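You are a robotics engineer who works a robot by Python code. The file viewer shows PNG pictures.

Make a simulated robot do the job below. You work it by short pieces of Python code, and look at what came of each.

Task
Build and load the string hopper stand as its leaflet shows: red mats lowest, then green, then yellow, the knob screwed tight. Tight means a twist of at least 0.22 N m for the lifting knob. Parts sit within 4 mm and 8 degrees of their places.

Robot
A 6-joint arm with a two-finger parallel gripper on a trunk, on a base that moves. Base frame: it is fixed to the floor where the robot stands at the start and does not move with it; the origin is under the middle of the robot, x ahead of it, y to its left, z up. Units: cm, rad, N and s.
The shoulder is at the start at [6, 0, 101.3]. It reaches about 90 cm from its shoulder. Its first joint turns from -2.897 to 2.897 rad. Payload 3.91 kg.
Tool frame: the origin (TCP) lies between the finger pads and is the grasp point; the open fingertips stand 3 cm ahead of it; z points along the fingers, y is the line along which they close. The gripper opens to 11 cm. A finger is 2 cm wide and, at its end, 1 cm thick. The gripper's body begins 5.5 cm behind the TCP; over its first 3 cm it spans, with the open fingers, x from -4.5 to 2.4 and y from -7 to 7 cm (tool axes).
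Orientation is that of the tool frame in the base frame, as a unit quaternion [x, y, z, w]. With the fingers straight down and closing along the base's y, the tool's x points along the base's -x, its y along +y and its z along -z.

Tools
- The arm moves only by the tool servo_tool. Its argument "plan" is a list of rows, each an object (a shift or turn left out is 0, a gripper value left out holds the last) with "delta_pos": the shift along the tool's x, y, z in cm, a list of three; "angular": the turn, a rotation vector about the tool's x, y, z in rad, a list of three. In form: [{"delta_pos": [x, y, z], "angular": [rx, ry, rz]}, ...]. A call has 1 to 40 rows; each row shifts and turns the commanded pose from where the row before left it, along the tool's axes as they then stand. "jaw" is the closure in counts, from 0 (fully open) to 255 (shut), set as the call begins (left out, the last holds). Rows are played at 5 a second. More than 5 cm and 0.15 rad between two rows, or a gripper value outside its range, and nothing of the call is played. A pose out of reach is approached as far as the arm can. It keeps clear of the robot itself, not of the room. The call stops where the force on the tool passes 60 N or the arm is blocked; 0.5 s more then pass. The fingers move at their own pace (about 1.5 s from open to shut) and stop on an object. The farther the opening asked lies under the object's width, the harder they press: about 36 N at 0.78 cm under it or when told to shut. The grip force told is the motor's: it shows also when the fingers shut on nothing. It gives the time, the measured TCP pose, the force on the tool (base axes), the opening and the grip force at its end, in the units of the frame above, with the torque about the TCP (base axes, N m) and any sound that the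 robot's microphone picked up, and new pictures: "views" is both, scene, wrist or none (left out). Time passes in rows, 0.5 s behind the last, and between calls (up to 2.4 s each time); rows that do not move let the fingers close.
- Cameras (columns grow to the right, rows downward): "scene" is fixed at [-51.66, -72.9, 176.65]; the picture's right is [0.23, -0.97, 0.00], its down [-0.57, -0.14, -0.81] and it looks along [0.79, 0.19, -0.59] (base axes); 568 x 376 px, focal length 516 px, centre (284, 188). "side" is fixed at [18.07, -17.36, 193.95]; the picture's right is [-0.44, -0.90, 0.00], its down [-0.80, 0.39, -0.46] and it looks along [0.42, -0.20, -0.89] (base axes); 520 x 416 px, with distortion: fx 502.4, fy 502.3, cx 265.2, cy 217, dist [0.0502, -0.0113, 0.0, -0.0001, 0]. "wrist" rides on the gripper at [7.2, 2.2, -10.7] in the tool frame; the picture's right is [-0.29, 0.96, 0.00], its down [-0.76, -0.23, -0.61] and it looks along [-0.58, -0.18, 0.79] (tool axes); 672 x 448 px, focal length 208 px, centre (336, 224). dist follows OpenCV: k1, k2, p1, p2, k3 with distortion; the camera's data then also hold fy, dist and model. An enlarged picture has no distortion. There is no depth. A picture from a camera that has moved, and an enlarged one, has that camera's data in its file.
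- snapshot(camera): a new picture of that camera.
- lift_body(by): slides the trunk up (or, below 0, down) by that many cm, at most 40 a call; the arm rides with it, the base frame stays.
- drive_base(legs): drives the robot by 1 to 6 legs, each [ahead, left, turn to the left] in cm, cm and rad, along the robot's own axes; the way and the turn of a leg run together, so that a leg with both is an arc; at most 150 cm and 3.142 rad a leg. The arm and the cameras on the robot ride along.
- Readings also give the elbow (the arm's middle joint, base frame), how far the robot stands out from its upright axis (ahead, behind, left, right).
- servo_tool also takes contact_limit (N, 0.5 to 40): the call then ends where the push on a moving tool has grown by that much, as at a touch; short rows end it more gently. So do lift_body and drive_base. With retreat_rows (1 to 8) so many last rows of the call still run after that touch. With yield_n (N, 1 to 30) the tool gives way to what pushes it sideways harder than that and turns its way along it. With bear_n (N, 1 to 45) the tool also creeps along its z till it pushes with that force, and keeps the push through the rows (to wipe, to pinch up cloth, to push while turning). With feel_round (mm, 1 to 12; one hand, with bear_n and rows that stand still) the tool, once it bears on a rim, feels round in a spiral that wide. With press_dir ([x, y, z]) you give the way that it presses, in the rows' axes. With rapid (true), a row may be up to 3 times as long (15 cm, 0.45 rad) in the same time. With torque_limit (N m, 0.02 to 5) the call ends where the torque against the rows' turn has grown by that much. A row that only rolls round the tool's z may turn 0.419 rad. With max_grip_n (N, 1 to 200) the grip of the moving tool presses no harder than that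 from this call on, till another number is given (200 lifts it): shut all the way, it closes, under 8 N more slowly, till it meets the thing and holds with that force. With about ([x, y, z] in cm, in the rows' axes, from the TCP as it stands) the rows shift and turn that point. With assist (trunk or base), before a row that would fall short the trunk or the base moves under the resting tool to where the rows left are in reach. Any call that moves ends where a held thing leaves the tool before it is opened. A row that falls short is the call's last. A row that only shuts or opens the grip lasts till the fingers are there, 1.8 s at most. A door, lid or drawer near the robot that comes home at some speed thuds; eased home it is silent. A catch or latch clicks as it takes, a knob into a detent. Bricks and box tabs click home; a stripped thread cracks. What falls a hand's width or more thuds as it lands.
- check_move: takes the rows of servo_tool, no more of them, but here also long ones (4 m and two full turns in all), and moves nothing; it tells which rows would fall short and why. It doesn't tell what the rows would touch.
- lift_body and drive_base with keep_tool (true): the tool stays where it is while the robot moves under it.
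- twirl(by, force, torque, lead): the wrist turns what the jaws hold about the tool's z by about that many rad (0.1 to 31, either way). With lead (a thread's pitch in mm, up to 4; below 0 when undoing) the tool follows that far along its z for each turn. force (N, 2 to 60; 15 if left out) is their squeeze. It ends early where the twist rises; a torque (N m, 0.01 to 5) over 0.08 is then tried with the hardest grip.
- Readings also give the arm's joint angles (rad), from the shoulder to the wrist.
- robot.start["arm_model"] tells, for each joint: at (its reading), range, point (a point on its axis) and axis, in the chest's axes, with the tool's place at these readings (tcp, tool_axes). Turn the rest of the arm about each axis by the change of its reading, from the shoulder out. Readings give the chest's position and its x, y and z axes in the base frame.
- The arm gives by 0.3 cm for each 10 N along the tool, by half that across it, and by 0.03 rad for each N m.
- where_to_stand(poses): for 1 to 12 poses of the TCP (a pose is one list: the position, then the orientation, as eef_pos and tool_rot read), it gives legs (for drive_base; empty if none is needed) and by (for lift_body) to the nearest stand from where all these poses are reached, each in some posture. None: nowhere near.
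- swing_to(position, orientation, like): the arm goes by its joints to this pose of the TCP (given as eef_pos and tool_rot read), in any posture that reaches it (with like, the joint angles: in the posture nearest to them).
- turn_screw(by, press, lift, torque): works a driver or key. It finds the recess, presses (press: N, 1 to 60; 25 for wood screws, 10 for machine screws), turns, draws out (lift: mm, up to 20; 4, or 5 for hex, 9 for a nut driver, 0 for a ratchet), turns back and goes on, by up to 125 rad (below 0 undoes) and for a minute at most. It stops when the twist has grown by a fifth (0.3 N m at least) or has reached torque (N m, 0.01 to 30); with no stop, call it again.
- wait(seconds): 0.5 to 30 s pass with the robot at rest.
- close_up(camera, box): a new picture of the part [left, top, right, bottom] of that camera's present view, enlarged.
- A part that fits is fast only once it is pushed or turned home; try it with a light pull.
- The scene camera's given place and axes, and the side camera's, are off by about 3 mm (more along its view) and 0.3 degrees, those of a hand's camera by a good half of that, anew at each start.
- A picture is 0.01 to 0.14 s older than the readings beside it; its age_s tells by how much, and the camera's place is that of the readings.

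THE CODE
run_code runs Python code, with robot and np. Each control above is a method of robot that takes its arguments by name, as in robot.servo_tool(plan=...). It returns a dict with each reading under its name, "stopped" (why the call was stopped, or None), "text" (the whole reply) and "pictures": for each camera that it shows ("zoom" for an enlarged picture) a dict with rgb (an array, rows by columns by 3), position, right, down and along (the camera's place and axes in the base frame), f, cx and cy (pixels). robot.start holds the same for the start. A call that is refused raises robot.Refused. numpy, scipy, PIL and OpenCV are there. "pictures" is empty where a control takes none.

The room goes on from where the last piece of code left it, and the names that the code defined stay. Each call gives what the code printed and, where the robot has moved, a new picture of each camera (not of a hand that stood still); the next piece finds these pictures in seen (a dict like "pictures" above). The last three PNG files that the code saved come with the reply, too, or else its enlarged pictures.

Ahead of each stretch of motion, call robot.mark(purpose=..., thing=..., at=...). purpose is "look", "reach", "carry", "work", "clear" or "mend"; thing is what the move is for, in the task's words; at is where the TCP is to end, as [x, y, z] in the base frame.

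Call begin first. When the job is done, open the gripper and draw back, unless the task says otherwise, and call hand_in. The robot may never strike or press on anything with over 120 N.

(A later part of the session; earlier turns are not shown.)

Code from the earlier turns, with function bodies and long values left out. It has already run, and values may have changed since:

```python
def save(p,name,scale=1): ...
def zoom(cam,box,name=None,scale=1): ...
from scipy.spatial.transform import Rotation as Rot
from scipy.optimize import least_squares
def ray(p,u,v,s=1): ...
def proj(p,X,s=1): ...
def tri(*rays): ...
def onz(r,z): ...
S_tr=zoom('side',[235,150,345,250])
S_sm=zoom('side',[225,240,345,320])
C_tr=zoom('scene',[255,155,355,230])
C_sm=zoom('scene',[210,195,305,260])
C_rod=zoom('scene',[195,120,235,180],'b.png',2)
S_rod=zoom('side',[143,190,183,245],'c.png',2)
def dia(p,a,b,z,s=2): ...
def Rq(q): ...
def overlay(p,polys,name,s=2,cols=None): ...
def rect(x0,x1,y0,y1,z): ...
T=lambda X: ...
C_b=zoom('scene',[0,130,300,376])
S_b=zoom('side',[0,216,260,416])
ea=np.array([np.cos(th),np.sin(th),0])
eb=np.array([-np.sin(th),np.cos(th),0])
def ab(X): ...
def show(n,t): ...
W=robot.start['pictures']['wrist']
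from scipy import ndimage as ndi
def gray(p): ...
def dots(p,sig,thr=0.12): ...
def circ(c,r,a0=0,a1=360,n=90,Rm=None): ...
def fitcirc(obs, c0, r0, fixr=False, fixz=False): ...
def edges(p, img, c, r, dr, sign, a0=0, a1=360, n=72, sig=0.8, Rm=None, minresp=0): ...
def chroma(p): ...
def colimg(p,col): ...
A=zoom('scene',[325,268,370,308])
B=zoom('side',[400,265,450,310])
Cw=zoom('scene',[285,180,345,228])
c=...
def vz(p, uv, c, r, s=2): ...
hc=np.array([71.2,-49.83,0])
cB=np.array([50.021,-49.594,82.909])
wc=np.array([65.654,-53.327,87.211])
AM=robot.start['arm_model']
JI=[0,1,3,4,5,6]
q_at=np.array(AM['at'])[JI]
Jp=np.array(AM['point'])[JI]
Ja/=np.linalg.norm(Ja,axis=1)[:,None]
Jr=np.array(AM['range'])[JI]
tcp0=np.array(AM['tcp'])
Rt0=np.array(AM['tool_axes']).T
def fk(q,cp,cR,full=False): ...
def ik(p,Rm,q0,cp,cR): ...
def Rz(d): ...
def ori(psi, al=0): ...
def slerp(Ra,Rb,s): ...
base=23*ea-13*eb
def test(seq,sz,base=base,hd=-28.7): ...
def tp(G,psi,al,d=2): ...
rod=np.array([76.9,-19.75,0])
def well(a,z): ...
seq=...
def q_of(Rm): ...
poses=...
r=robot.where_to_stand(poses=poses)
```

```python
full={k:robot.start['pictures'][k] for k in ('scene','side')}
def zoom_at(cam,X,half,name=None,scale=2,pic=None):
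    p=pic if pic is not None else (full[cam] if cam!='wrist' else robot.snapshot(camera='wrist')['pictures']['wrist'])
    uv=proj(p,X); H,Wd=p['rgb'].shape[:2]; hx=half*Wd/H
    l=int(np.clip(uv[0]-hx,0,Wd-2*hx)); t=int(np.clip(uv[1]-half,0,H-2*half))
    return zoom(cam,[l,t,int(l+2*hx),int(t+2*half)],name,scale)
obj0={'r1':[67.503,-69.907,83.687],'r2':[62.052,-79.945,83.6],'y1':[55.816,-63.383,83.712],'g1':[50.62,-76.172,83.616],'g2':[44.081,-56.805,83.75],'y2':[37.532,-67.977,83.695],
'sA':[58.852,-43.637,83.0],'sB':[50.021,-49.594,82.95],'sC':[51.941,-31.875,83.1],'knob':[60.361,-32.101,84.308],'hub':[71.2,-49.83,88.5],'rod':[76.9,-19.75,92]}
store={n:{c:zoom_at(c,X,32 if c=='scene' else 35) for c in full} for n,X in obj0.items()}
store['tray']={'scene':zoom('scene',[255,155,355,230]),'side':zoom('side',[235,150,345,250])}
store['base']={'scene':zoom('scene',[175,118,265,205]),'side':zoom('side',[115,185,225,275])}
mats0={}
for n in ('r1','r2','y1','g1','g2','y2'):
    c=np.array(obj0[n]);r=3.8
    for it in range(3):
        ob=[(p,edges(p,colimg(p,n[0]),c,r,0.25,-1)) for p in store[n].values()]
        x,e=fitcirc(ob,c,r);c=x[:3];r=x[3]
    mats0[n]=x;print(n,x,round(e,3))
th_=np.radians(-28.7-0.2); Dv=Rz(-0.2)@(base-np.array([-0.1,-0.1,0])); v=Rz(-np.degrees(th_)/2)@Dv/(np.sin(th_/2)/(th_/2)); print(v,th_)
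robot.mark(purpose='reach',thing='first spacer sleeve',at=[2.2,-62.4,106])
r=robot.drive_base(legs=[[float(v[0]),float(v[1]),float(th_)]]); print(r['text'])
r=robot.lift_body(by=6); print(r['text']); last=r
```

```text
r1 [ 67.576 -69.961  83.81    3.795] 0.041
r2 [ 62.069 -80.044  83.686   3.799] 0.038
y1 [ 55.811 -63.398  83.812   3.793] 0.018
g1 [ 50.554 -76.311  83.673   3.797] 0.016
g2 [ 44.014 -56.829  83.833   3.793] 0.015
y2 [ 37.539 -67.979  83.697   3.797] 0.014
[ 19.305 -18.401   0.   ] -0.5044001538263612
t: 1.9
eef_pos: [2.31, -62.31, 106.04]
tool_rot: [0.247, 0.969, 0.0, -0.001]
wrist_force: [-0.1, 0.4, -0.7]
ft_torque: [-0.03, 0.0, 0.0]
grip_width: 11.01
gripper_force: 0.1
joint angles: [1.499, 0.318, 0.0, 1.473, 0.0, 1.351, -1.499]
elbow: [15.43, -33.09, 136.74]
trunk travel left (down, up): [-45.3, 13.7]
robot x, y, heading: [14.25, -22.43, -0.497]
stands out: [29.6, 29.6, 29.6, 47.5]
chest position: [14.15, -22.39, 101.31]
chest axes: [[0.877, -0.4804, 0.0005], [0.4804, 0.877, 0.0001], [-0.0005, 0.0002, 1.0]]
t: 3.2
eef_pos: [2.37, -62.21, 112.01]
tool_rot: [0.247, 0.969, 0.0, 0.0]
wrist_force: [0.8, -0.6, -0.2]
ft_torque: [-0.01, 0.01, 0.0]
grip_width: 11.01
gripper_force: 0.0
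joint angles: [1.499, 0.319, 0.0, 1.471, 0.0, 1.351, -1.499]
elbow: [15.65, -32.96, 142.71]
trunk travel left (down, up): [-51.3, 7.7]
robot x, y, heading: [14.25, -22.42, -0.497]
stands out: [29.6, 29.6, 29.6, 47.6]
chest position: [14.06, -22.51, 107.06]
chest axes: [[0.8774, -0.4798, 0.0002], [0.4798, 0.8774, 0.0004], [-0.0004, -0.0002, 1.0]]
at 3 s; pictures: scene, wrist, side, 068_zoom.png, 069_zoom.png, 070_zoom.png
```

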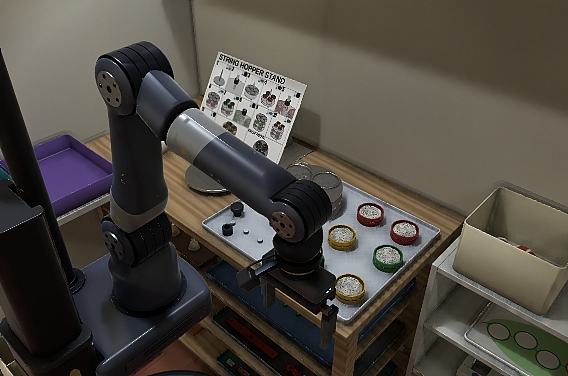

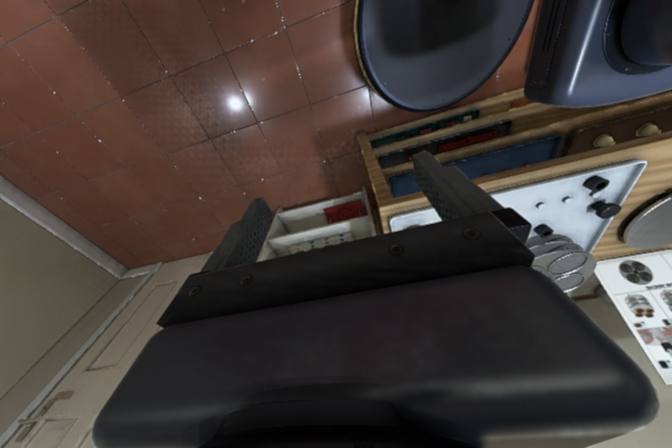

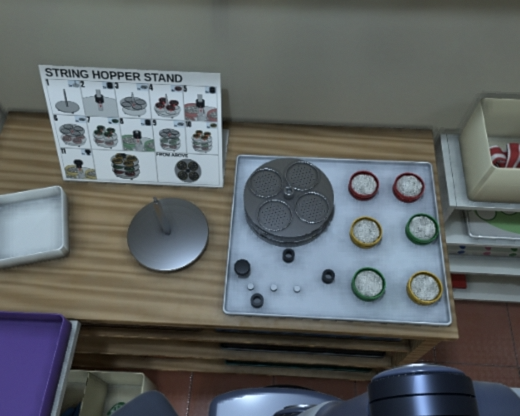

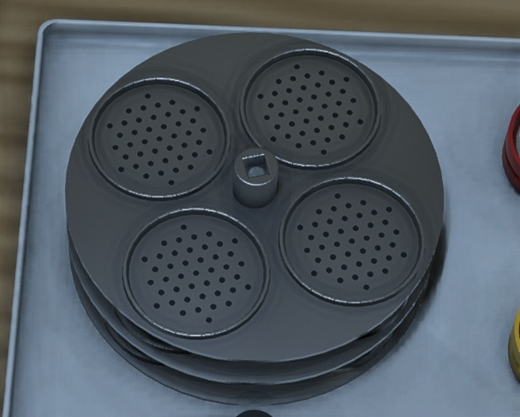

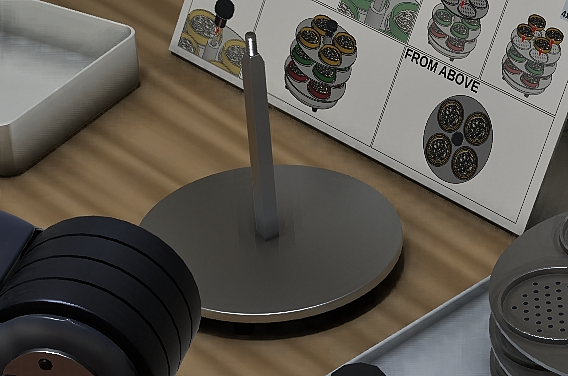

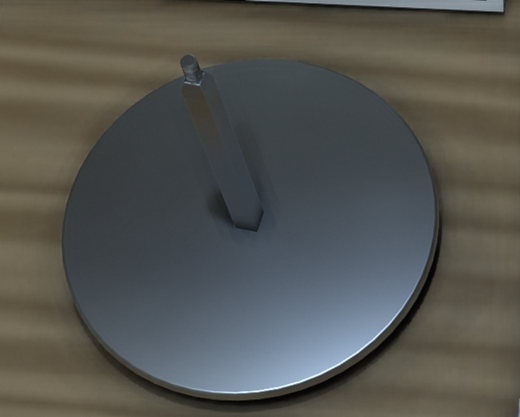

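```python
def cur(): return np.array(last['eef_pos'],float),Rq(last['tool_rot'])
state={'psi':-208.6,'al':0.0}
def path(wps,v=20,w=0.68,acc=35,rnd=4,vend=None,dend=3,p0=None):
    # wps: list of (TCP position, psi, al); rounded polyline, trapezoid timing, 5 rows a second
    p,_=cur()
    if p0 is not None: p=p0
    K=[np.r_[p,state['psi'],state['al']]]+[np.r_[np.asarray(P,float),a,b] for P,a,b in wps]
    def ln(a,b): return max(np.linalg.norm(b[:3]-a[:3]),np.radians(np.hypot(b[3]-a[3],b[4]-a[4]))*v/w,1e-9)
    pts=[K[0]]
    for i in range(1,len(K)-1):
        la,lb=ln(K[i-1],K[i]),ln(K[i],K[i+1]); rr=rnd[i-1] if hasattr(rnd,'__len__') else rnd
        A_=K[i]+(K[i-1]-K[i])*min(rr/la,0.5); B_=K[i]+(K[i+1]-K[i])*min(rr/lb,0.5)
        for s in np.linspace(0,1,15): pts.append((1-s)**2*A_+2*s*(1-s)*K[i]+s*s*B_)
    pts.append(K[-1]); pts=np.array(pts)
    S=np.r_[0,np.cumsum([ln(pts[i],pts[i+1]) for i in range(len(pts)-1)])]; Ls=S[-1]
    s=np.linspace(0,Ls,600); vv=np.minimum(v,np.minimum(np.sqrt(2*acc*s+1),np.sqrt(2*acc*(Ls-s)+1)))
    if vend: vv=np.minimum(vv,np.sqrt(vend**2+2*acc*np.maximum(Ls-dend-s,0)))
    t=np.r_[0,np.cumsum(np.diff(s)/(0.5*(vv[1:]+vv[:-1])))]; n=max(1,int(np.ceil(t[-1]/0.2)))
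    sk=np.interp(np.linspace(0,t[-1],n+1)[1:],t,s)
    return np.stack([np.interp(sk,S,pts[:,j]) for j in range(5)],1)
def rows_of(Kp,p=None,Rm=None):
    a,b=cur(); p=a if p is None else p; Rm=b if Rm is None else Rm; rows=[]
    for k in Kp:
        Rn=ori(k[3],k[4]); rows.append({'delta_pos':(Rm.T@(k[:3]-p)).round(4).tolist(),'angular':Rot.from_matrix(Rm.T@Rn).as_rotvec().round(5).tolist()}); p=k[:3];Rm=Rn
    return rows
log=[]
def brief(r,tgt=None):
    p=np.array(r['eef_pos']); s='t %.1f pos %s F %s T %s w %.2f g %.1f'%(r['t'],p,np.array(r['wrist_force']),np.array(r['ft_torque']),r['grip_width'],r['gripper_force'])
    if tgt is not None: s+=' dp %s dR %s'%(p-tgt[:3],np.degrees(Rot.from_matrix(Rq(r['tool_rot'])@ori(tgt[3],tgt[4]).T).as_rotvec()).round(2))
    print(s,'STOP: %s'%r['stopped'] if r['stopped'] else '')
    known=('t:','eef_pos','tool_rot','wrist_force','ft_torque','grip_width','gripper_force','joint angles','elbow','trunk travel','robot x','stands out','chest ')
    for l in r['text'].split('\n'):
        if not l.startswith(known): print('   ',l)
def go(wps,jaw=None,hold=0,pk={},check=False,**kw):
    global last
    Kp=path(wps,**pk); rows=rows_of(Kp)+[{'delta_pos':[0,0,0],'angular':[0,0,0]}]*hold
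    if check: print(len(rows),robot.check_move(plan=rows)['text']); return
    assert len(rows)<=40,len(rows)
    if jaw is not None: kw['jaw']=int(jaw)
    r=robot.servo_tool(plan=rows,**kw); last=r; log.append((Kp[-1],r)); state['psi'],state['al']=Kp[-1][3],Kp[-1][4]; brief(r,Kp[-1]); return r
def jw(width): return int(round(255*(1-width/11.0)))
G=np.array([50.02,-49.6,82.5+7.5])
wps=[(tp([45,-52,101],-100,38),-100,38),(tp(G,-85,45),-85,45)]
go(wps,check=True,pk=dict(rnd=10))
robot.mark(purpose='reach',thing='first spacer sleeve',at=tp(G,-85,45).tolist())
r=go(wps,jaw=jw(5.4),pk=dict(rnd=10)); print(r['text'])
```

```text
21 every row is in reach
t 8.6 pos [ 50.09 -48.29  91.42] F [-0.4 -0.1 -0.1] T [-0.01  0.03  0.  ] w 5.41 g 0.0 dp [ 0.193 -0.099  0.006] dR [ 0.3   0.03 -0.09] 
    joints allow a turn about the tool's z of: [3.491, -2.269]
t: 8.6
eef_pos: [50.09, -48.29, 91.42]
tool_rot: [0.681, -0.625, 0.28, 0.257]
wrist_force: [-0.4, -0.1, -0.1]
ft_torque: [-0.01, 0.03, 0.0]
grip_width: 5.41
gripper_force: 0.0
joint angles: [-0.213, 0.651, 0.0, 2.073, -1.489, 0.717, -0.611]
elbow: [38.26, -30.94, 138.11]
joints allow a turn about the tool's z of: [3.491, -2.269]
trunk travel left (down, up): [-51.3, 7.7]
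robot x, y, heading: [14.25, -22.42, -0.497]
stands out: [48.5, 29.6, 29.6, 29.6]
chest position: [14.21, -22.33, 107.22]
chest axes: [[0.8774, -0.4798, -0.0006], [0.4798, 0.8774, -0.0006], [0.0008, 0.0002, 1.0]]
at 9 s; pictures: scene, wrist, side
```

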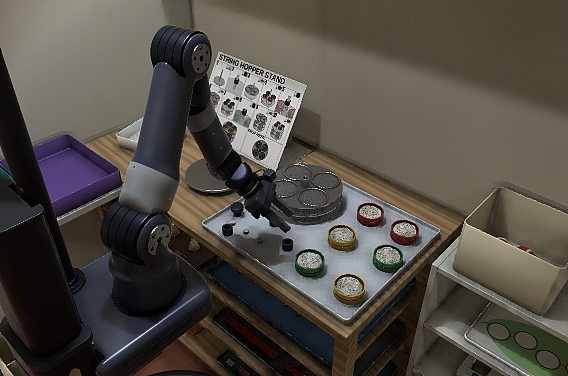

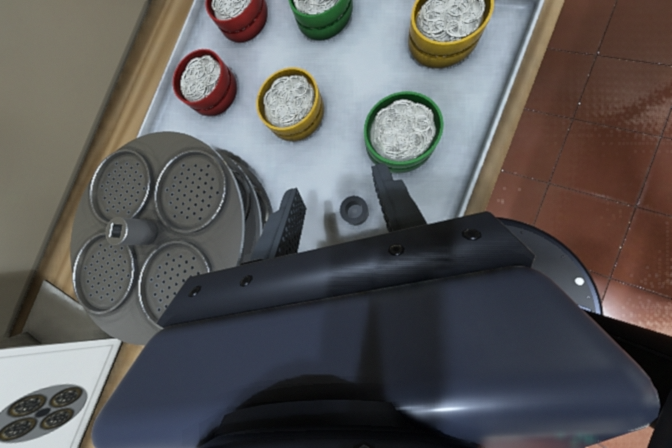

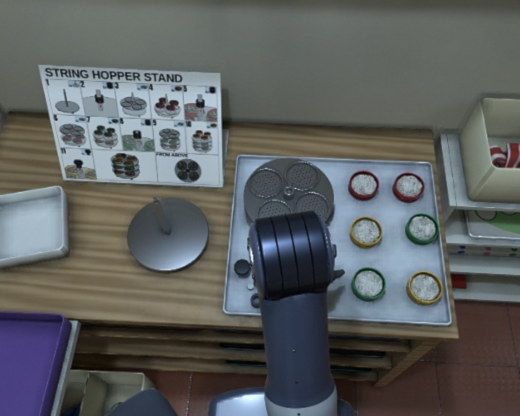

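```python
W1=seen['wrist']; print({k:v for k,v in W1.items() if k!='rgb'})
V1={n:zoom_at('wrist',obj0[n],h,pic=W1) for n,h in [('g2',48),('y1',45),('r1',42),('y2',42),('sB',38),('hub',105)]}
pose1=cur()
print({k:v for k,v in V1['sB'].items() if k!='rgb'})
overlay(W1,[circ(mats0[n][:3],3.8) for n in mats0]+[circ(obj0['sB'],1.5),circ([71.2,-49.83,89.78],1.27)],'a.png')
Fz=zoom('wrist',[255,140,445,267]); p,Rm=cur(); T=lambda X: p+np.asarray(X)@Rm.T
overlay(Fz,[T(rect(-1,1,2.7,3.7,3)),T(rect(-1,1,-2.7,-3.7,3)),T(rect(-1,1,2.7,3.7,0)),T(rect(-1,1,-2.7,-3.7,0)),circ(obj0['sB'],1.5)],'b.png')
Sz=zoom('scene',[235,160,315,235]); 
overlay(Sz,[T(rect(-1,1,2.7,3.7,3)),T(rect(-1,1,-2.7,-3.7,3)),T(rect(-4.5,2.4,-7,7,-5.5)),T([[7.2,2.2,-10.7]])],'c.png')
```

```text
{'position': array([ 47.68, -46.1 , 104.19]), 'right': array([-0.971,  0.124, -0.205]), 'down': array([ 0.147,  0.984, -0.103]), 'along': array([ 0.189, -0.131, -0.973]), 'f': 207.6, 'cx': 336.0, 'cy': 224.0, 'age_s': 0.075}
{'position': array([ 47.68, -46.1 , 104.19]), 'right': array([-0.971,  0.124, -0.205]), 'down': array([ 0.147,  0.984, -0.103]), 'along': array([ 0.189, -0.131, -0.973]), 'f': 1223.5, 'cx': 247.6, 'cy': 277.1, 'age_s': 0.075}
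at 9 s; pictures: a.png, b.png, c.png
```

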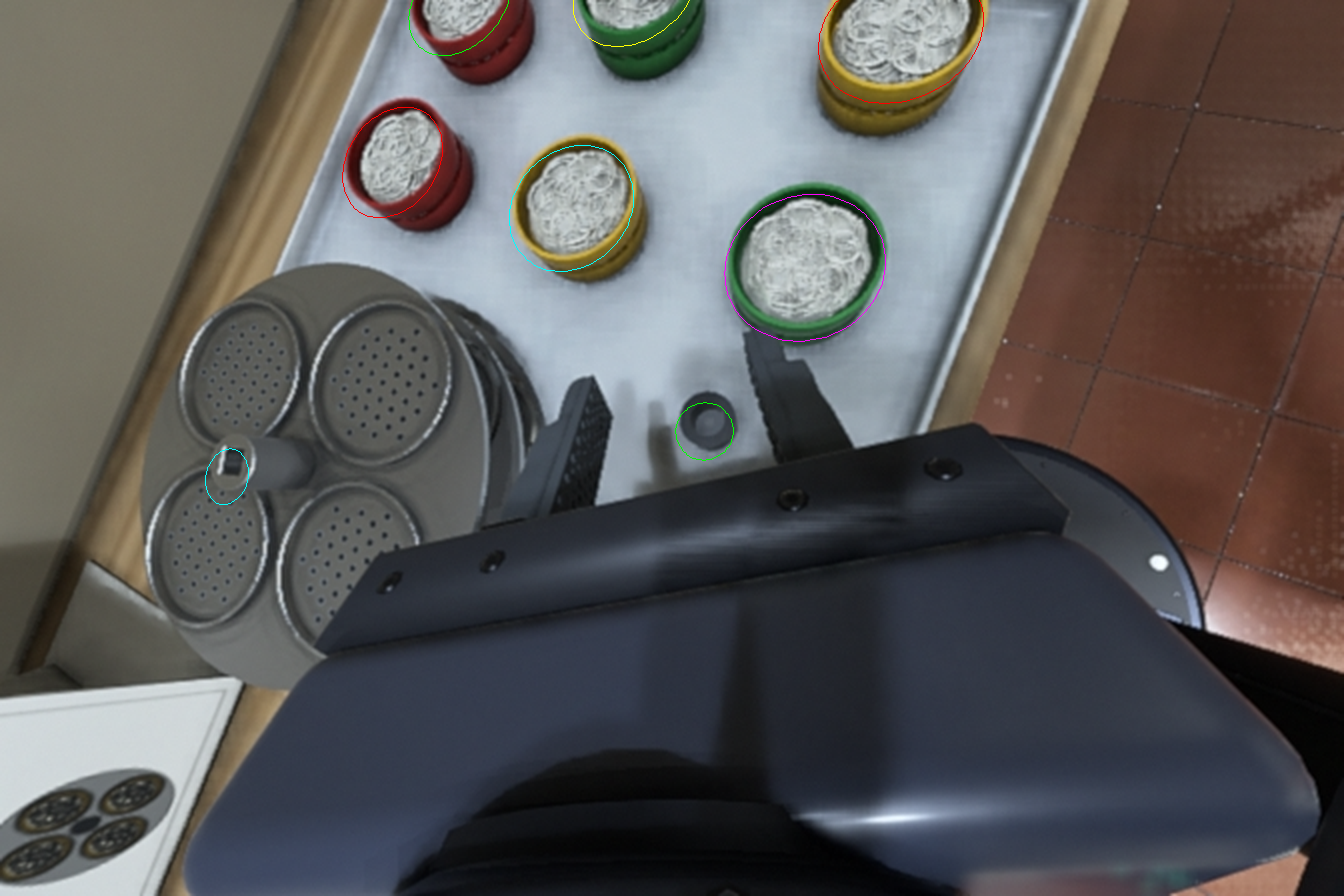

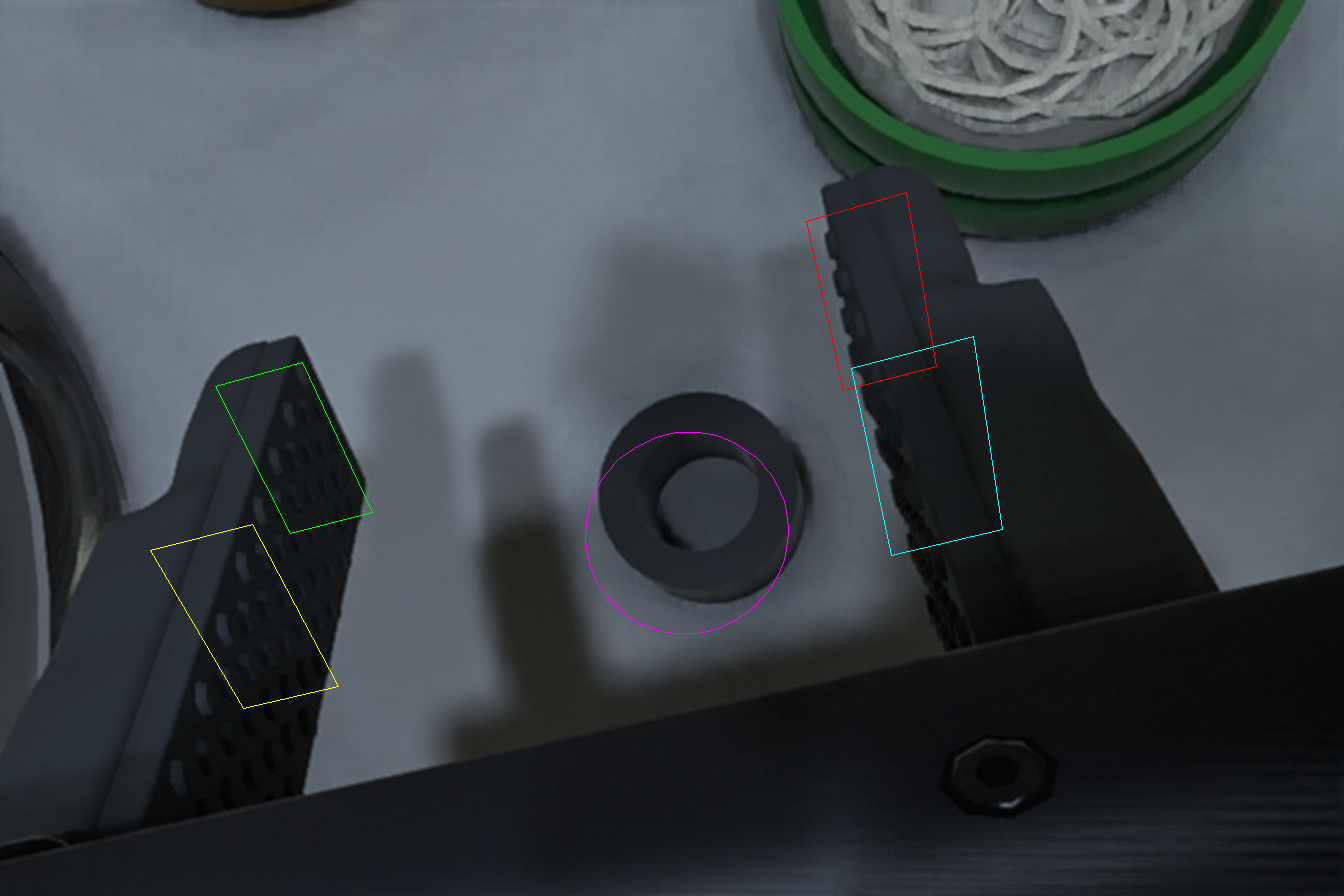

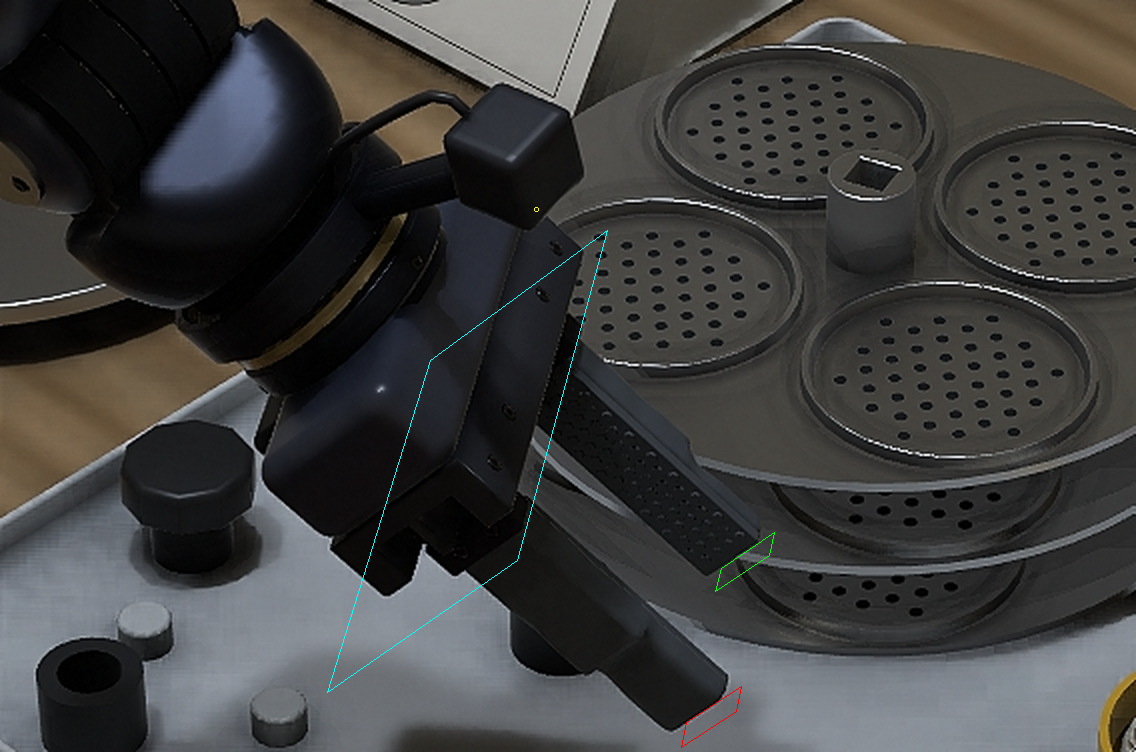

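```python
def Cm(p): return np.stack([p['right'],p['down'],p['along']],1).astype(float)
def nrm(p,uv,s=1):
    uv=(np.atleast_2d(np.asarray(uv,float))+.5)/s-.5
    return np.c_[(uv[:,0]-p['cx'])/p['f'],(uv[:,1]-p['cy'])/p['f'],np.ones(len(uv))]
def orth(M): u,_,vt=np.linalg.svd(M); return u@vt
HEX=np.array([[i*0.866025,j*0.5] for i in range(-4,5) for j in range(-6,7) if (i+j)%2==0 and np.hypot(i*0.866025,j*0.5)<3.5]); print(len(HEX))
WS=np.array([[1,1],[-1,1],[-1,-1],[1,-1]],float)
def traypts(x,y,z,yaw,pitch=0.895,wo=4.645,tilt=None):
    L=(WS[:,None]*wo+HEX[None]*pitch).reshape(-1,2); P=np.c_[L,np.zeros(len(L))]@Rz(yaw).T
    if tilt is not None: P=P@Rot.from_rotvec([tilt[0],tilt[1],0]).as_matrix().T
    return P+[x,y,z]
def matchdots(p,D,P,tol=0.3):
    z=P[:,2].mean(); X=np.array([onz(ray(p,*d),z) for d in D]); out=[]
    for i,q in enumerate(P):
        dd=np.linalg.norm(X[:,:2]-q[:2],axis=1); k=dd.argmin()
        if dd[k]<tol: out.append((i,k))
    out=np.array(out); return out[:,0],D[out[:,1]]
def finddots(p,tr,sig,thr=0.1,search=0.8):
    D=dots(p,sig,thr); X=np.array([onz(ray(p,*d),tr[2]) for d in D])[:,:2]; P=traypts(*tr)
    from scipy.spatial import cKDTree
    kt=cKDTree(X); best=max(((np.exp(-(kt.query(P[:,:2]+[dx,dy])[0]/0.15)**2).sum(),dx,dy) for dx in np.arange(-search,search+.01,.05) for dy in np.arange(-search,search+.01,.05)))
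    return matchdots(p,D,P+[best[1],best[2],0],0.25)+(best,)
# views: name -> nominal camera pose (and hand pose for the wrist)
views={'scene':dict(cam='scene',o=np.array(full['scene']['position']),C=orth(Cm(full['scene']))),'side':dict(cam='side',o=np.array(full['side']['position']),C=orth(Cm(full['side'])))}
def addview(name,pic,pose):
    views[name]=dict(cam='wrist',p=pose[0],R=pose[1]); print('hand-eye',pose[1].T@(np.array(pic['position'])-pose[0]),(pose[1].T@Cm(pic)).T.round(4).tolist())
addview('w1',W1,pose1); addview('w0',W,(np.array(robot.start['eef_pos']),Rq(robot.start['tool_rot'])))
tr0=(71.205,-49.83,87.15,-12.9)
OB=[]  # (view, kind, object, data, normalised pixels)
for cam,sig in (('side',2.2),('scene',1.8)):
    i,uv,b=finddots(store['tray'][cam],tr0,sig,0.12); print(cam,len(i),b); OB.append((cam,'dots','tray1',i,nrm(store['tray'][cam],uv)))
i,uv,b=finddots(V1['hub'],tr0,1.6,0.08); print('w',len(i),b); OB.append(('w1','dots','tray1',i,nrm(V1['hub'],uv)))
for n in mats0:
    for cam in full:
        p=store[n][cam]; OB.append((cam,'circ',n,'rmat',nrm(p,edges(p,colimg(p,n[0]),mats0[n][:3],3.8,0.15,-1))))
pol=[]
for n in ('g2','y1','r1','y2'):
    p=V1[n]; c=mats0[n][:3]+[-0.15,-0.55,0]
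    for it,dr in enumerate((0.4,0.25,0.15)):
        uv=edges(p,colimg(p,n[0]),c,3.8,dr,-1,minresp=0.3); x,e=fitcirc([(p,uv)],c,3.8,fixr=True,fixz=True); c=x[:3]; c[2]=mats0[n][2]
    print(n,c-mats0[n][:3],e,len(uv)); OB.append(('w1','circ',n,'rmat',nrm(p,uv)))
    if n in('g2','y1','r1'): overlay(p,[onz(ray(p,*q),83.7) for q in uv],{'g2':'a','y1':'b','r1':'c'}[n]+'.png',1.5,cols=['white']*len(uv))
```

```text
43
hand-eye [  7.285   2.214 -10.756] [[-0.2908, 0.9569, 0.0006], [-0.7605, -0.2308, -0.607], [-0.5807, -0.177, 0.7947]]
hand-eye [  7.176   2.163 -10.714] [[-0.2923, 0.9563, -0.0016], [-0.7589, -0.2329, -0.6081], [-0.5818, -0.1766, 0.7939]]
side 172 (np.float64(167.189499762218), np.float64(6.661338147750939e-16), np.float64(6.661338147750939e-16))
scene 170 (np.float64(132.3107743195893), np.float64(0.05000000000000071), np.float64(-0.04999999999999938))
w 160 (np.float64(137.20911254580753), np.float64(-0.34999999999999964), np.float64(-0.6499999999999999))
g2 [-0.215 -0.589  0.   ] 0.019129806388346493 72
y1 [-0.242 -0.613  0.   ] 0.012420984894565112 72
r1 [-0.215 -0.648  0.   ] 0.009199418023058348 72
y2 [-0.341 -0.667  0.   ] 0.004183498242404271 42
at 9 s; pictures: a.png, b.png, c.png
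```

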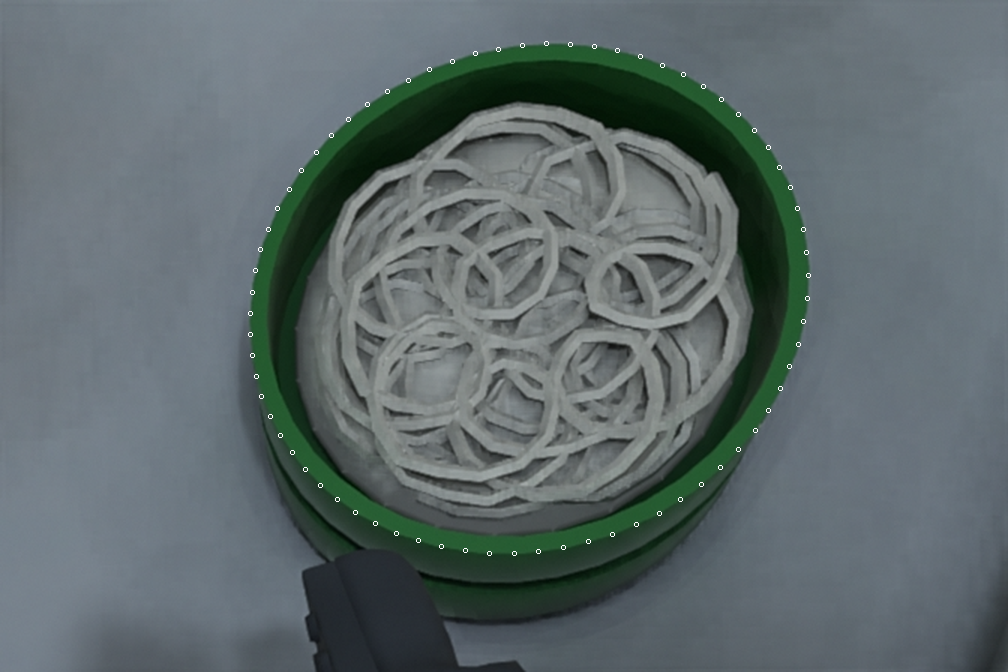

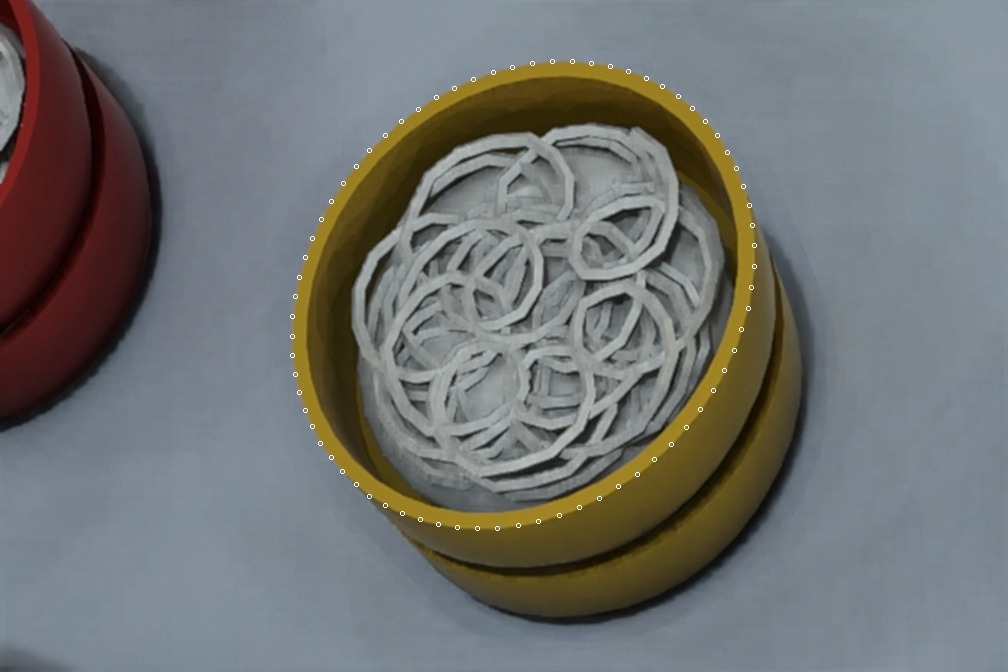

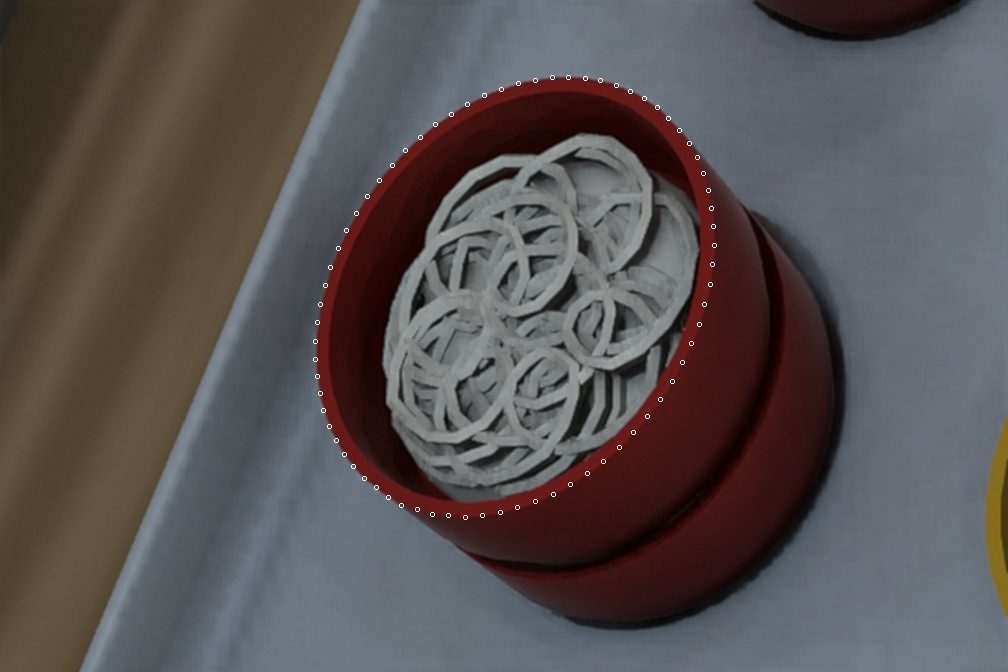

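```python
r=robot.snapshot(camera='wrist'); print(r.keys()); print(r['text']); print({k:np.array(v).tolist() for k,v in r['pictures']['wrist'].items() if k!='rgb'})
print({k:np.array(v).tolist() for k,v in W.items() if k!='rgb'})
print(last['eef_pos'],last['tool_rot'])
q=np.array(last['joint angles'])[JI]; pf,Rf=fk(q,np.array(last['chest position']),np.array(last['chest axes']).T); print(pf,q_of(Rf))
```

```text
dict_keys(['stopped', 'text', 'taken', 'pictures'])
taken
{'position': [47.68, -46.1, 104.19], 'right': [-0.971, 0.1236, -0.2049], 'down': [0.1471, 0.9837, -0.1035], 'along': [0.1888, -0.1306, -0.9733], 'f': 207.6, 'cx': 336.0, 'cy': 224.0, 'age_s': 0.075}
{'position': [1.72, -38.48, 116.68], 'right': [0.2904, 0.9569, -0.0003], 'down': [0.7594, -0.2302, 0.6086], 'along': [0.5822, -0.177, -0.7935], 'f': 207.6, 'cx': 336.0, 'cy': 224.0, 'age_s': 0.083}
[50.09, -48.29, 91.42] [0.681, -0.625, 0.28, 0.257]
[ 50.029 -48.236  91.477] [0.6812412333599206, -0.6254128059392757, 0.28011094179532364, 0.25750158140087803]
at 9 s; pictures: none, as the robot has not moved
```

```python
HEs=[]
def addview(name,pic,pose=None):
    views[name]=dict(cam='wrist',o=np.array(pic['position'],float),C=orth(Cm(pic)))
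    if pose is not None: addhe(pic,pose)
def addhe(pic,pose): HEs.append((pose[1].T@(np.array(pic['position'])-pose[0]),pose[1].T@orth(Cm(pic))))
def HE(): return np.mean([h[0] for h in HEs],0),orth(np.mean([h[1] for h in HEs],0))
addview('w1',W1,pose1); addview('w0',W,(np.array(robot.start['eef_pos']),Rq(robot.start['tool_rot'])))
addhe(W1,(pf,Rf)); HEs.append((np.array([7.2,2.2,-10.7]),HEs[1][1]))
def handof(pic):
    hp,hR=HE(); Rm=orth(Cm(pic))@hR.T; return np.array(pic['position'])-Rm@hp,Rm
# hand points: (view, hand view, tool point spec, normalised pixel)
HP=[('w1','w1',('pad',1,-1,5.41),nrm(Fz,(298,336),2)),('w1','w1',('pad',-1,-1,5.41),nrm(Fz,(366,483),2)),('w1','w1',('pad',1,1,5.41),nrm(Fz,(821,188),2)),
    ('scene','w1',('pad',1,-1,5.41),nrm(Sz,(758,535),2)),('scene','w1',('pad',-1,-1,5.41),nrm(Sz,(708,575),2))]
for k,(a,b) in enumerate([((390,582),(555,246)),((492,561),(542,293)),((792,499),(509,411)),((942,469),(494,463))]):
    HP+=[('w1','w1',('scr',k),nrm(W1,a,2)),('scene','w1',('scr',k),nrm(Sz,b,2))]
PR={'scene':(np.zeros(6),[.25,.25,.5,.004,.004,.004]),'side':(np.zeros(6),[.25,.25,.5,.004,.004,.004]),'wrist':(np.zeros(6),[.15,.15,.25,.0025,.0025,.0025]),
    'rmat':([3.8],[.1]),'pitch':([.895,4.645],[.1,.1]),'tray1':(tr0,[5,5,5,5]),'zmat':([83.7],[5]),'fing':([1,3,0.1],[.1,.04,.1]),'scr':([1.8,-6.5,3,5],[2,2,2,2])}
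for n in mats0: PR[n]=(mats0[n][:3],[5,5,5])
sol={k:np.array(v[0],float) for k,v in PR.items()}
def camof(v,S):
    V=views[v]; e=S[V['cam']]; o=V['o']+V['C']@e[:3]; C=V['C']@Rot.from_rotvec(e[3:]).as_matrix()
    if 'n_'+v in S: e=S['n_'+v]; o=o+e[:3]; C=Rot.from_rotvec(e[3:]).as_matrix()@C
    return o,C
def resid(S,split=False):
    out=[];names=[]; hp,hR=HE(); cams={v:camof(v,S) for v in views}
    for v,kind,ob,dat,N in OB:
        o,C=cams[v]; d=N@C.T; z=S[ob][2]; X=o+d*((z-o[2])/d[:,2])[:,None]
        if kind=='dots': rr=((X-traypts(*S[ob],*S['pitch'])[dat])[:,:2]/0.06).ravel()
        elif kind=='circ': rr=(np.linalg.norm(X[:,:2]-S[ob][:2],axis=1)-S[dat][0])/0.05
        elif kind=='pt': rr=((X-S[ob])[:,:2]/dat).ravel()
        out.append(np.sign(rr)*np.sqrt(2*(np.sqrt(1+rr*rr)-1)));names.append((v,ob))
    for v,hv,sp,N in HP:
        V=views[hv]; Rm=V['C']@hR.T; ph=V['o']-Rm@hp; f_=S['fing']; s_=S['scr']
        Pt=[sp[1]*f_[0],sp[2]*(sp[3]/2+f_[2]),f_[1]] if sp[0]=='pad' else [s_[0],[-s_[3],-s_[2],s_[2],s_[3]][sp[1]],s_[1]]
        o,C=cams[v]; Y=C.T@(ph+Rm@np.array(Pt)-o); out.append((Y[:2]-N[0,:2]*Y[2])/0.06);names.append((v,sp))
    out.append(np.array([(S[n][2]-S['zmat'][0])/0.03 for n in mats0]));names.append('flat')
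    for k,(m,s) in PR.items(): out.append((S[k]-m)/s);names.append(k)
    return list(zip(names,out)) if split else np.concatenate(out)
def solve(verbose=True):
    global sol
    for k in PR: sol.setdefault(k,np.array(PR[k][0],float))
    ks=list(PR); ix=np.cumsum([0]+[len(PR[k][0]) for k in ks]); un=lambda x:{k:x[ix[i]:ix[i+1]] for i,k in enumerate(ks)}
    s=least_squares(lambda x:resid(un(x)),np.concatenate([sol[k] for k in ks]),x_scale='jac'); sol=un(s.x); sd=un(np.sqrt(np.diag(np.linalg.inv(s.jac.T@s.jac))))
    if verbose:
        for k in ks: print(k,np.round(sol[k],4).tolist(),'+-',sd[k].round(3))
        print([(n,round(float(np.sqrt(np.mean(r**2))),2)) for n,r in resid(sol,True) if np.sqrt(np.mean(r**2))>0.6])
solve()
```

```text
scene [0.0087, 0.2725, 0.2438, -0.0007, 0.0022, -0.0031] +- [0.154 0.094 0.368 0.001 0.001 0.001]
side [0.0533, 0.1869, -0.2948, 0.0014, 0.0022, 0.0006] +- [0.124 0.119 0.309 0.001 0.001 0.001]
wrist [-0.0245, 0.28, 0.1055, -0.0002, 0.0012, -0.0009] +- [0.026 0.036 0.077 0.001 0.001 0.001]
rmat [3.798] +- [0.011]
pitch [0.9007, 4.6752] +- [0.003 0.013]
tray1 [71.2626, -50.2482, 86.752, -13.1394] +- [0.07  0.049 0.073 0.085]
zmat [83.6191] +- [0.077]
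fing [0.9662, 3.0053, 0.0861] +- [0.03  0.039 0.038]
scr [2.3268, -6.3885, 2.5153, 4.5909] +- [0.05  0.068 0.04  0.045]
r1 [67.4703, -70.3783, 83.6137] +- [0.069 0.075 0.077]
r2 [61.8718, -80.44, 83.6102] +- [0.068 0.098 0.079]
y1 [55.6652, -63.7916, 83.6154] +- [0.042 0.058 0.076]
g1 [50.3243, -76.6832, 83.6179] +- [0.052 0.087 0.078]
g2 [43.8507, -57.2056, 83.6274] +- [0.036 0.046 0.076]
y2 [37.3023, -68.3384, 83.6301] +- [0.052 0.069 0.077]
[(('scene', ('pad', 1, -1, 5.41)), 1.39), (('scene', ('pad', -1, -1, 5.41)), 0.96), ('scene', 0.63), ('wrist', 0.82)]
at 9 s; pictures: none, as the robot has not moved
```

```python
PR['rmat']=([3.8],[.003]); PR['pitch']=([.9,4.667],[.0007,.02]); solve(False); print({k:sol[k].round(3).tolist() for k in('tray1','zmat','wrist','pitch')})
def fix(p,cam):
    e=sol[cam]; C=orth(Cm(p)); q=dict(p); q['position']=np.array(p['position'])+C@e[:3]; C=C@Rot.from_rotvec(e[3:]).as_matrix(); q['right'],q['down'],q['along']=C.T; return q
fs=lambda p:fix(p,'side'); fc=lambda p:fix(p,'scene'); fw=lambda p:fix(p,'wrist')
def lg(p): return np.log(gray(p)+5)
slv={}
for n,a,b in [('sA',(552,191),(764,267)),('sB',(897,372),(917,543)),('sC',(278,584),(219,369))]:
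    c=tri(ray(fs(S_sm),*a,2),ray(fc(C_sm),*b,2))[0]; r_=1.5
    for it in range(2):
        ob=[(fs(store[n]['side']),edges(fs(store[n]['side']),lg(store[n]['side']),c,r_,0.2,0)),(fc(store[n]['scene']),edges(fc(store[n]['scene']),lg(store[n]['scene']),c,r_,0.2,0))]
        if n=='sB': ob.append((fw(V1['sB']),edges(fw(V1['sB']),lg(V1['sB']),c,r_,0.15,0)))
        x,e=fitcirc(ob,c,r_); c=x[:3]; r_=x[3]
    slv[n]=c; print(n,x,e)
def rodmeas():
    a,b=fs(S_rod),fc(C_rod)
    P=[tri(ray(a,*u,2),ray(b,*v,2))[0] for u,v in [((549,669),(549,652)),((619,682),(577,675)),((640,618),(616,659))]]
    print('rod foot',(P[0]+P[2])/2,P[1][2],'tip',tri(ray(a,394,122,2),ray(b,533,75,2)))
    print('knob',tri(ray(fs(S_sm),149,299,2),ray(fc(C_sm),333,123,2)),'hub',tri(ray(fs(S_tr),511,333,2),ray(fc(C_tr),571,224,2)))
rodmeas()
c=slv['sB']; overlay(fw(V1['sB']),[circ(c,1.5),circ(c,.9),circ(c-[0,0,2.2],.9)],'a.png',2)
overlay(fc(store['sB']['scene']),[circ(c,1.5),circ(c,.9),circ(c-[0,0,2.2],1.5)],'b.png',2)
print(handof(W1)[0],cur()[0])
```

```text
{'tray1': [71.263, -50.248, 86.752, -13.138], 'zmat': [83.618], 'wrist': [-0.025, 0.28, 0.105, -0.0, 0.001, -0.001], 'pitch': [0.9, 4.675]}
sA [ 58.819 -43.993  82.632   1.491] 0.0081187239510776
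sB [ 49.847 -49.968  82.633   1.493] 0.0069343958032992425
sC [ 51.932 -32.192  82.642   1.492] 0.005888546436689901
rod foot [ 77.126 -19.985  82.437] 82.36358292945137 tip (array([ 77.179, -20.005,  99.372]), [0.0, 0.0])
knob (array([ 60.407, -32.435,  83.799]), [0.02, 0.02]) hub (array([ 71.28 , -50.235,  89.401]), [0.03, 0.03])
[ 50.064 -48.304  91.488] [ 50.09 -48.29  91.42]
at 9 s; pictures: a.png, b.png
```

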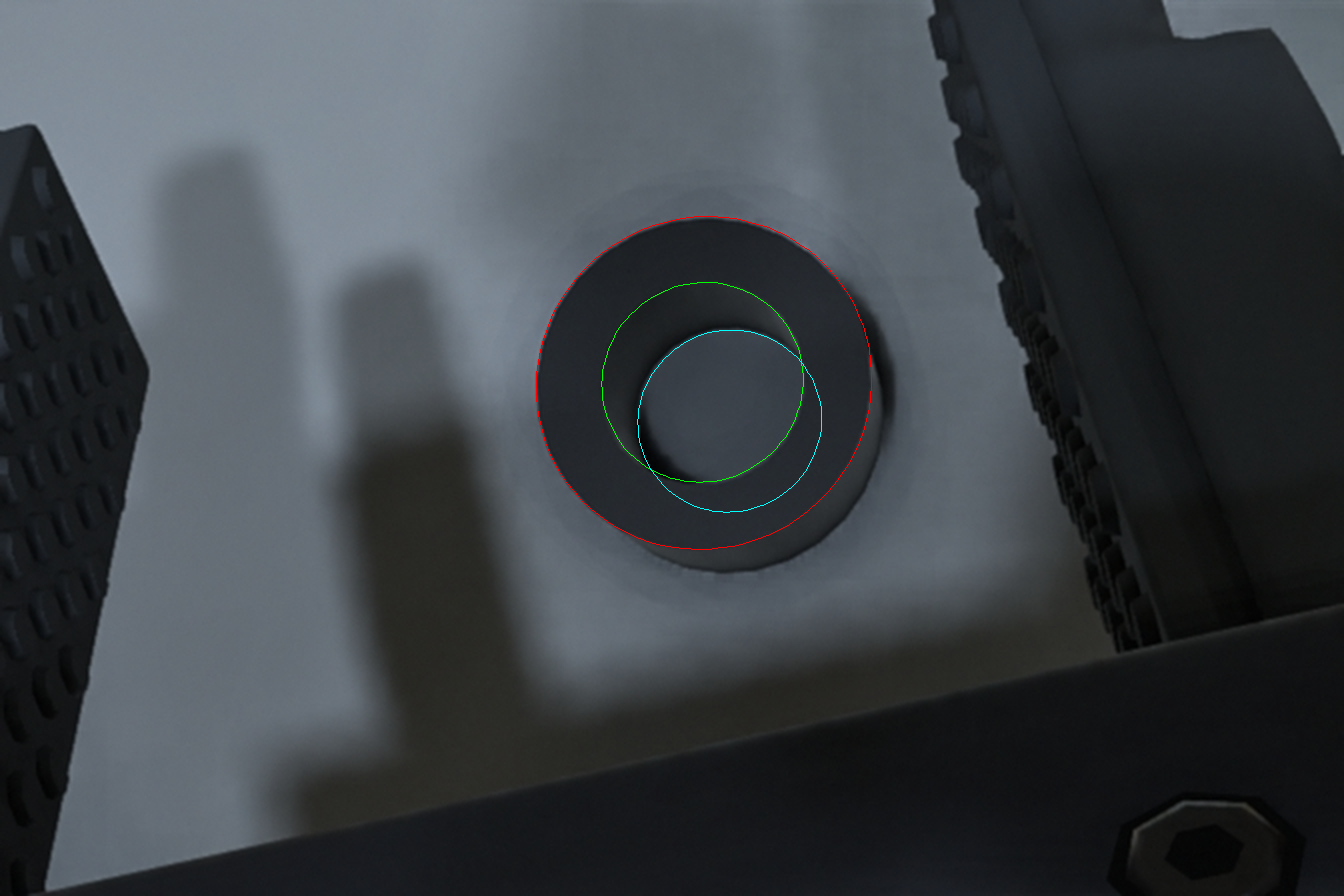

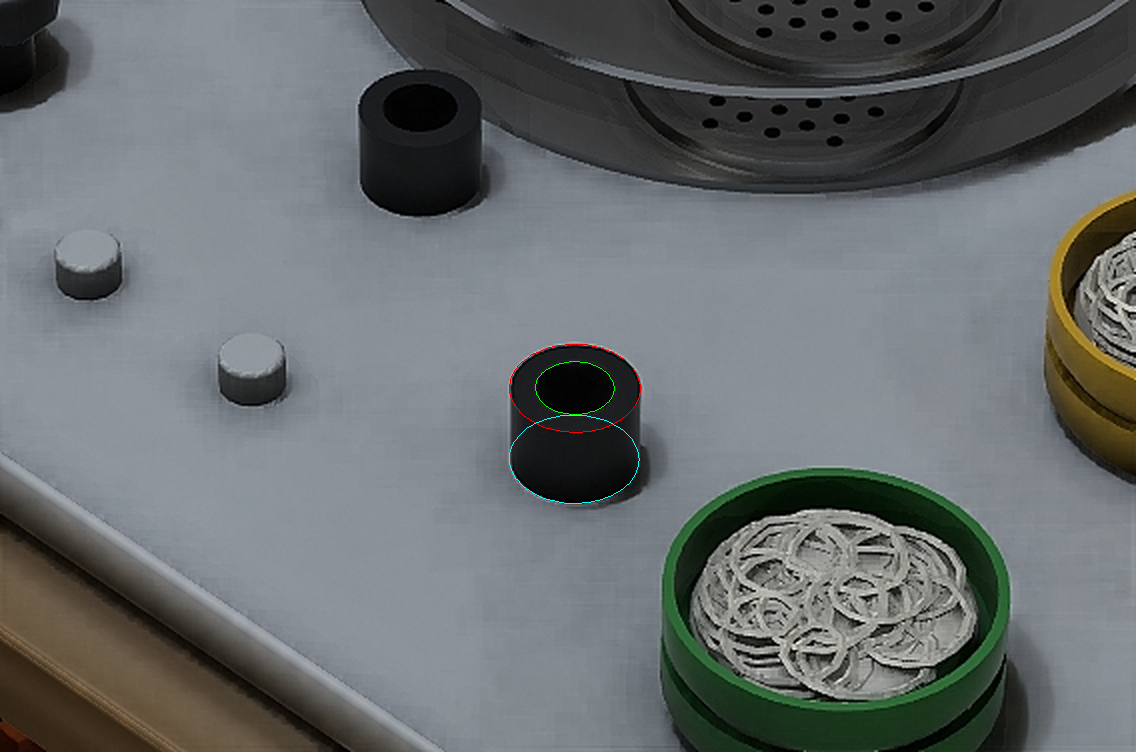

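```python
def snapw():
    global wpic
    wpic=robot.snapshot(camera='wrist')['pictures']['wrist']; return wpic
def cur(): return handof(snapw())
ZR={'delta_pos':[0,0,0],'angular':[0,0,0]}
def brief(r,tgt=None):
    p,Rm=cur(); 
    if np.linalg.norm(r['wrist_force'])<6 and np.linalg.norm(p-r['eef_pos'])<0.3: addhe(wpic,(np.array(r['eef_pos']),Rq(r['tool_rot'])))
    s='t %.1f pos %s (read %s) F %s T %s w %.2f g %.1f'%(r['t'],p.round(2),(np.array(r['eef_pos'])-p).round(2),np.array(r['wrist_force']),np.array(r['ft_torque']),r['grip_width'],r['gripper_force'])
    if tgt is not None: s+=' dp %s dR %s'%((p-tgt[:3]).round(2),np.degrees(Rot.from_matrix(Rm@ori(tgt[3],tgt[4]).T).as_rotvec()).round(2))
    print(s,'STOP: %s'%r['stopped'] if r['stopped'] else '')
    known=('t:','eef_pos','tool_rot','wrist_force','ft_torque','grip_width','gripper_force','joint angles','elbow','trunk travel','robot x','stands out','chest ','joints allow')
    for l in r['text'].split('\n'):
        if not l.startswith(known): print('   ',l)
def grip(j,n=1,**kw):
    global last
    r=robot.servo_tool(plan=[ZR]*n,jaw=int(j),**kw); last=r; brief(r,log[-1][0]); return r
FL=80.43
G=np.r_[slv['sB'][:2],FL+1.41+0.36]
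robot.mark(purpose='reach',thing='first spacer sleeve',at=tp(G,-85,45).tolist())
go([(tp(G,-85,45),-85,45)],pk=dict(v=12,vend=4,dend=1.5))
grip(255,max_grip_n=25)
Z=zoom('wrist',[280,150,410,237]); overlay(fw(Z),[circ(slv['sB'],1.5),circ(slv['sB'],.9)],'a.png')
zoom_at('scene',slv['sB'],32,'b.png')
```

```text
t 10.2 pos [ 49.74 -48.65  83.63] (read [-0.01  0.09 -0.05]) F [-1.  -0.1  0.2] T [0.01 0.   0.03] w 5.41 g 0.0 dp [ 0.01 -0.09  0.02] dR [-0.29 -0.03 -0.03] 
t 11.9 pos [ 49.77 -48.66  83.59] (read [ 0.    0.08 -0.04]) F [-0.8 -0.3 -0.3] T [0.01 0.   0.04] w 0.00 g 1.7 dp [ 0.04 -0.1  -0.02] dR [-0.27 -0.05 -0.03] 
    mean force: [-0.01, -0.05, -0.07]
at 12 s; pictures: scene, wrist, side, a.png, b.png
```

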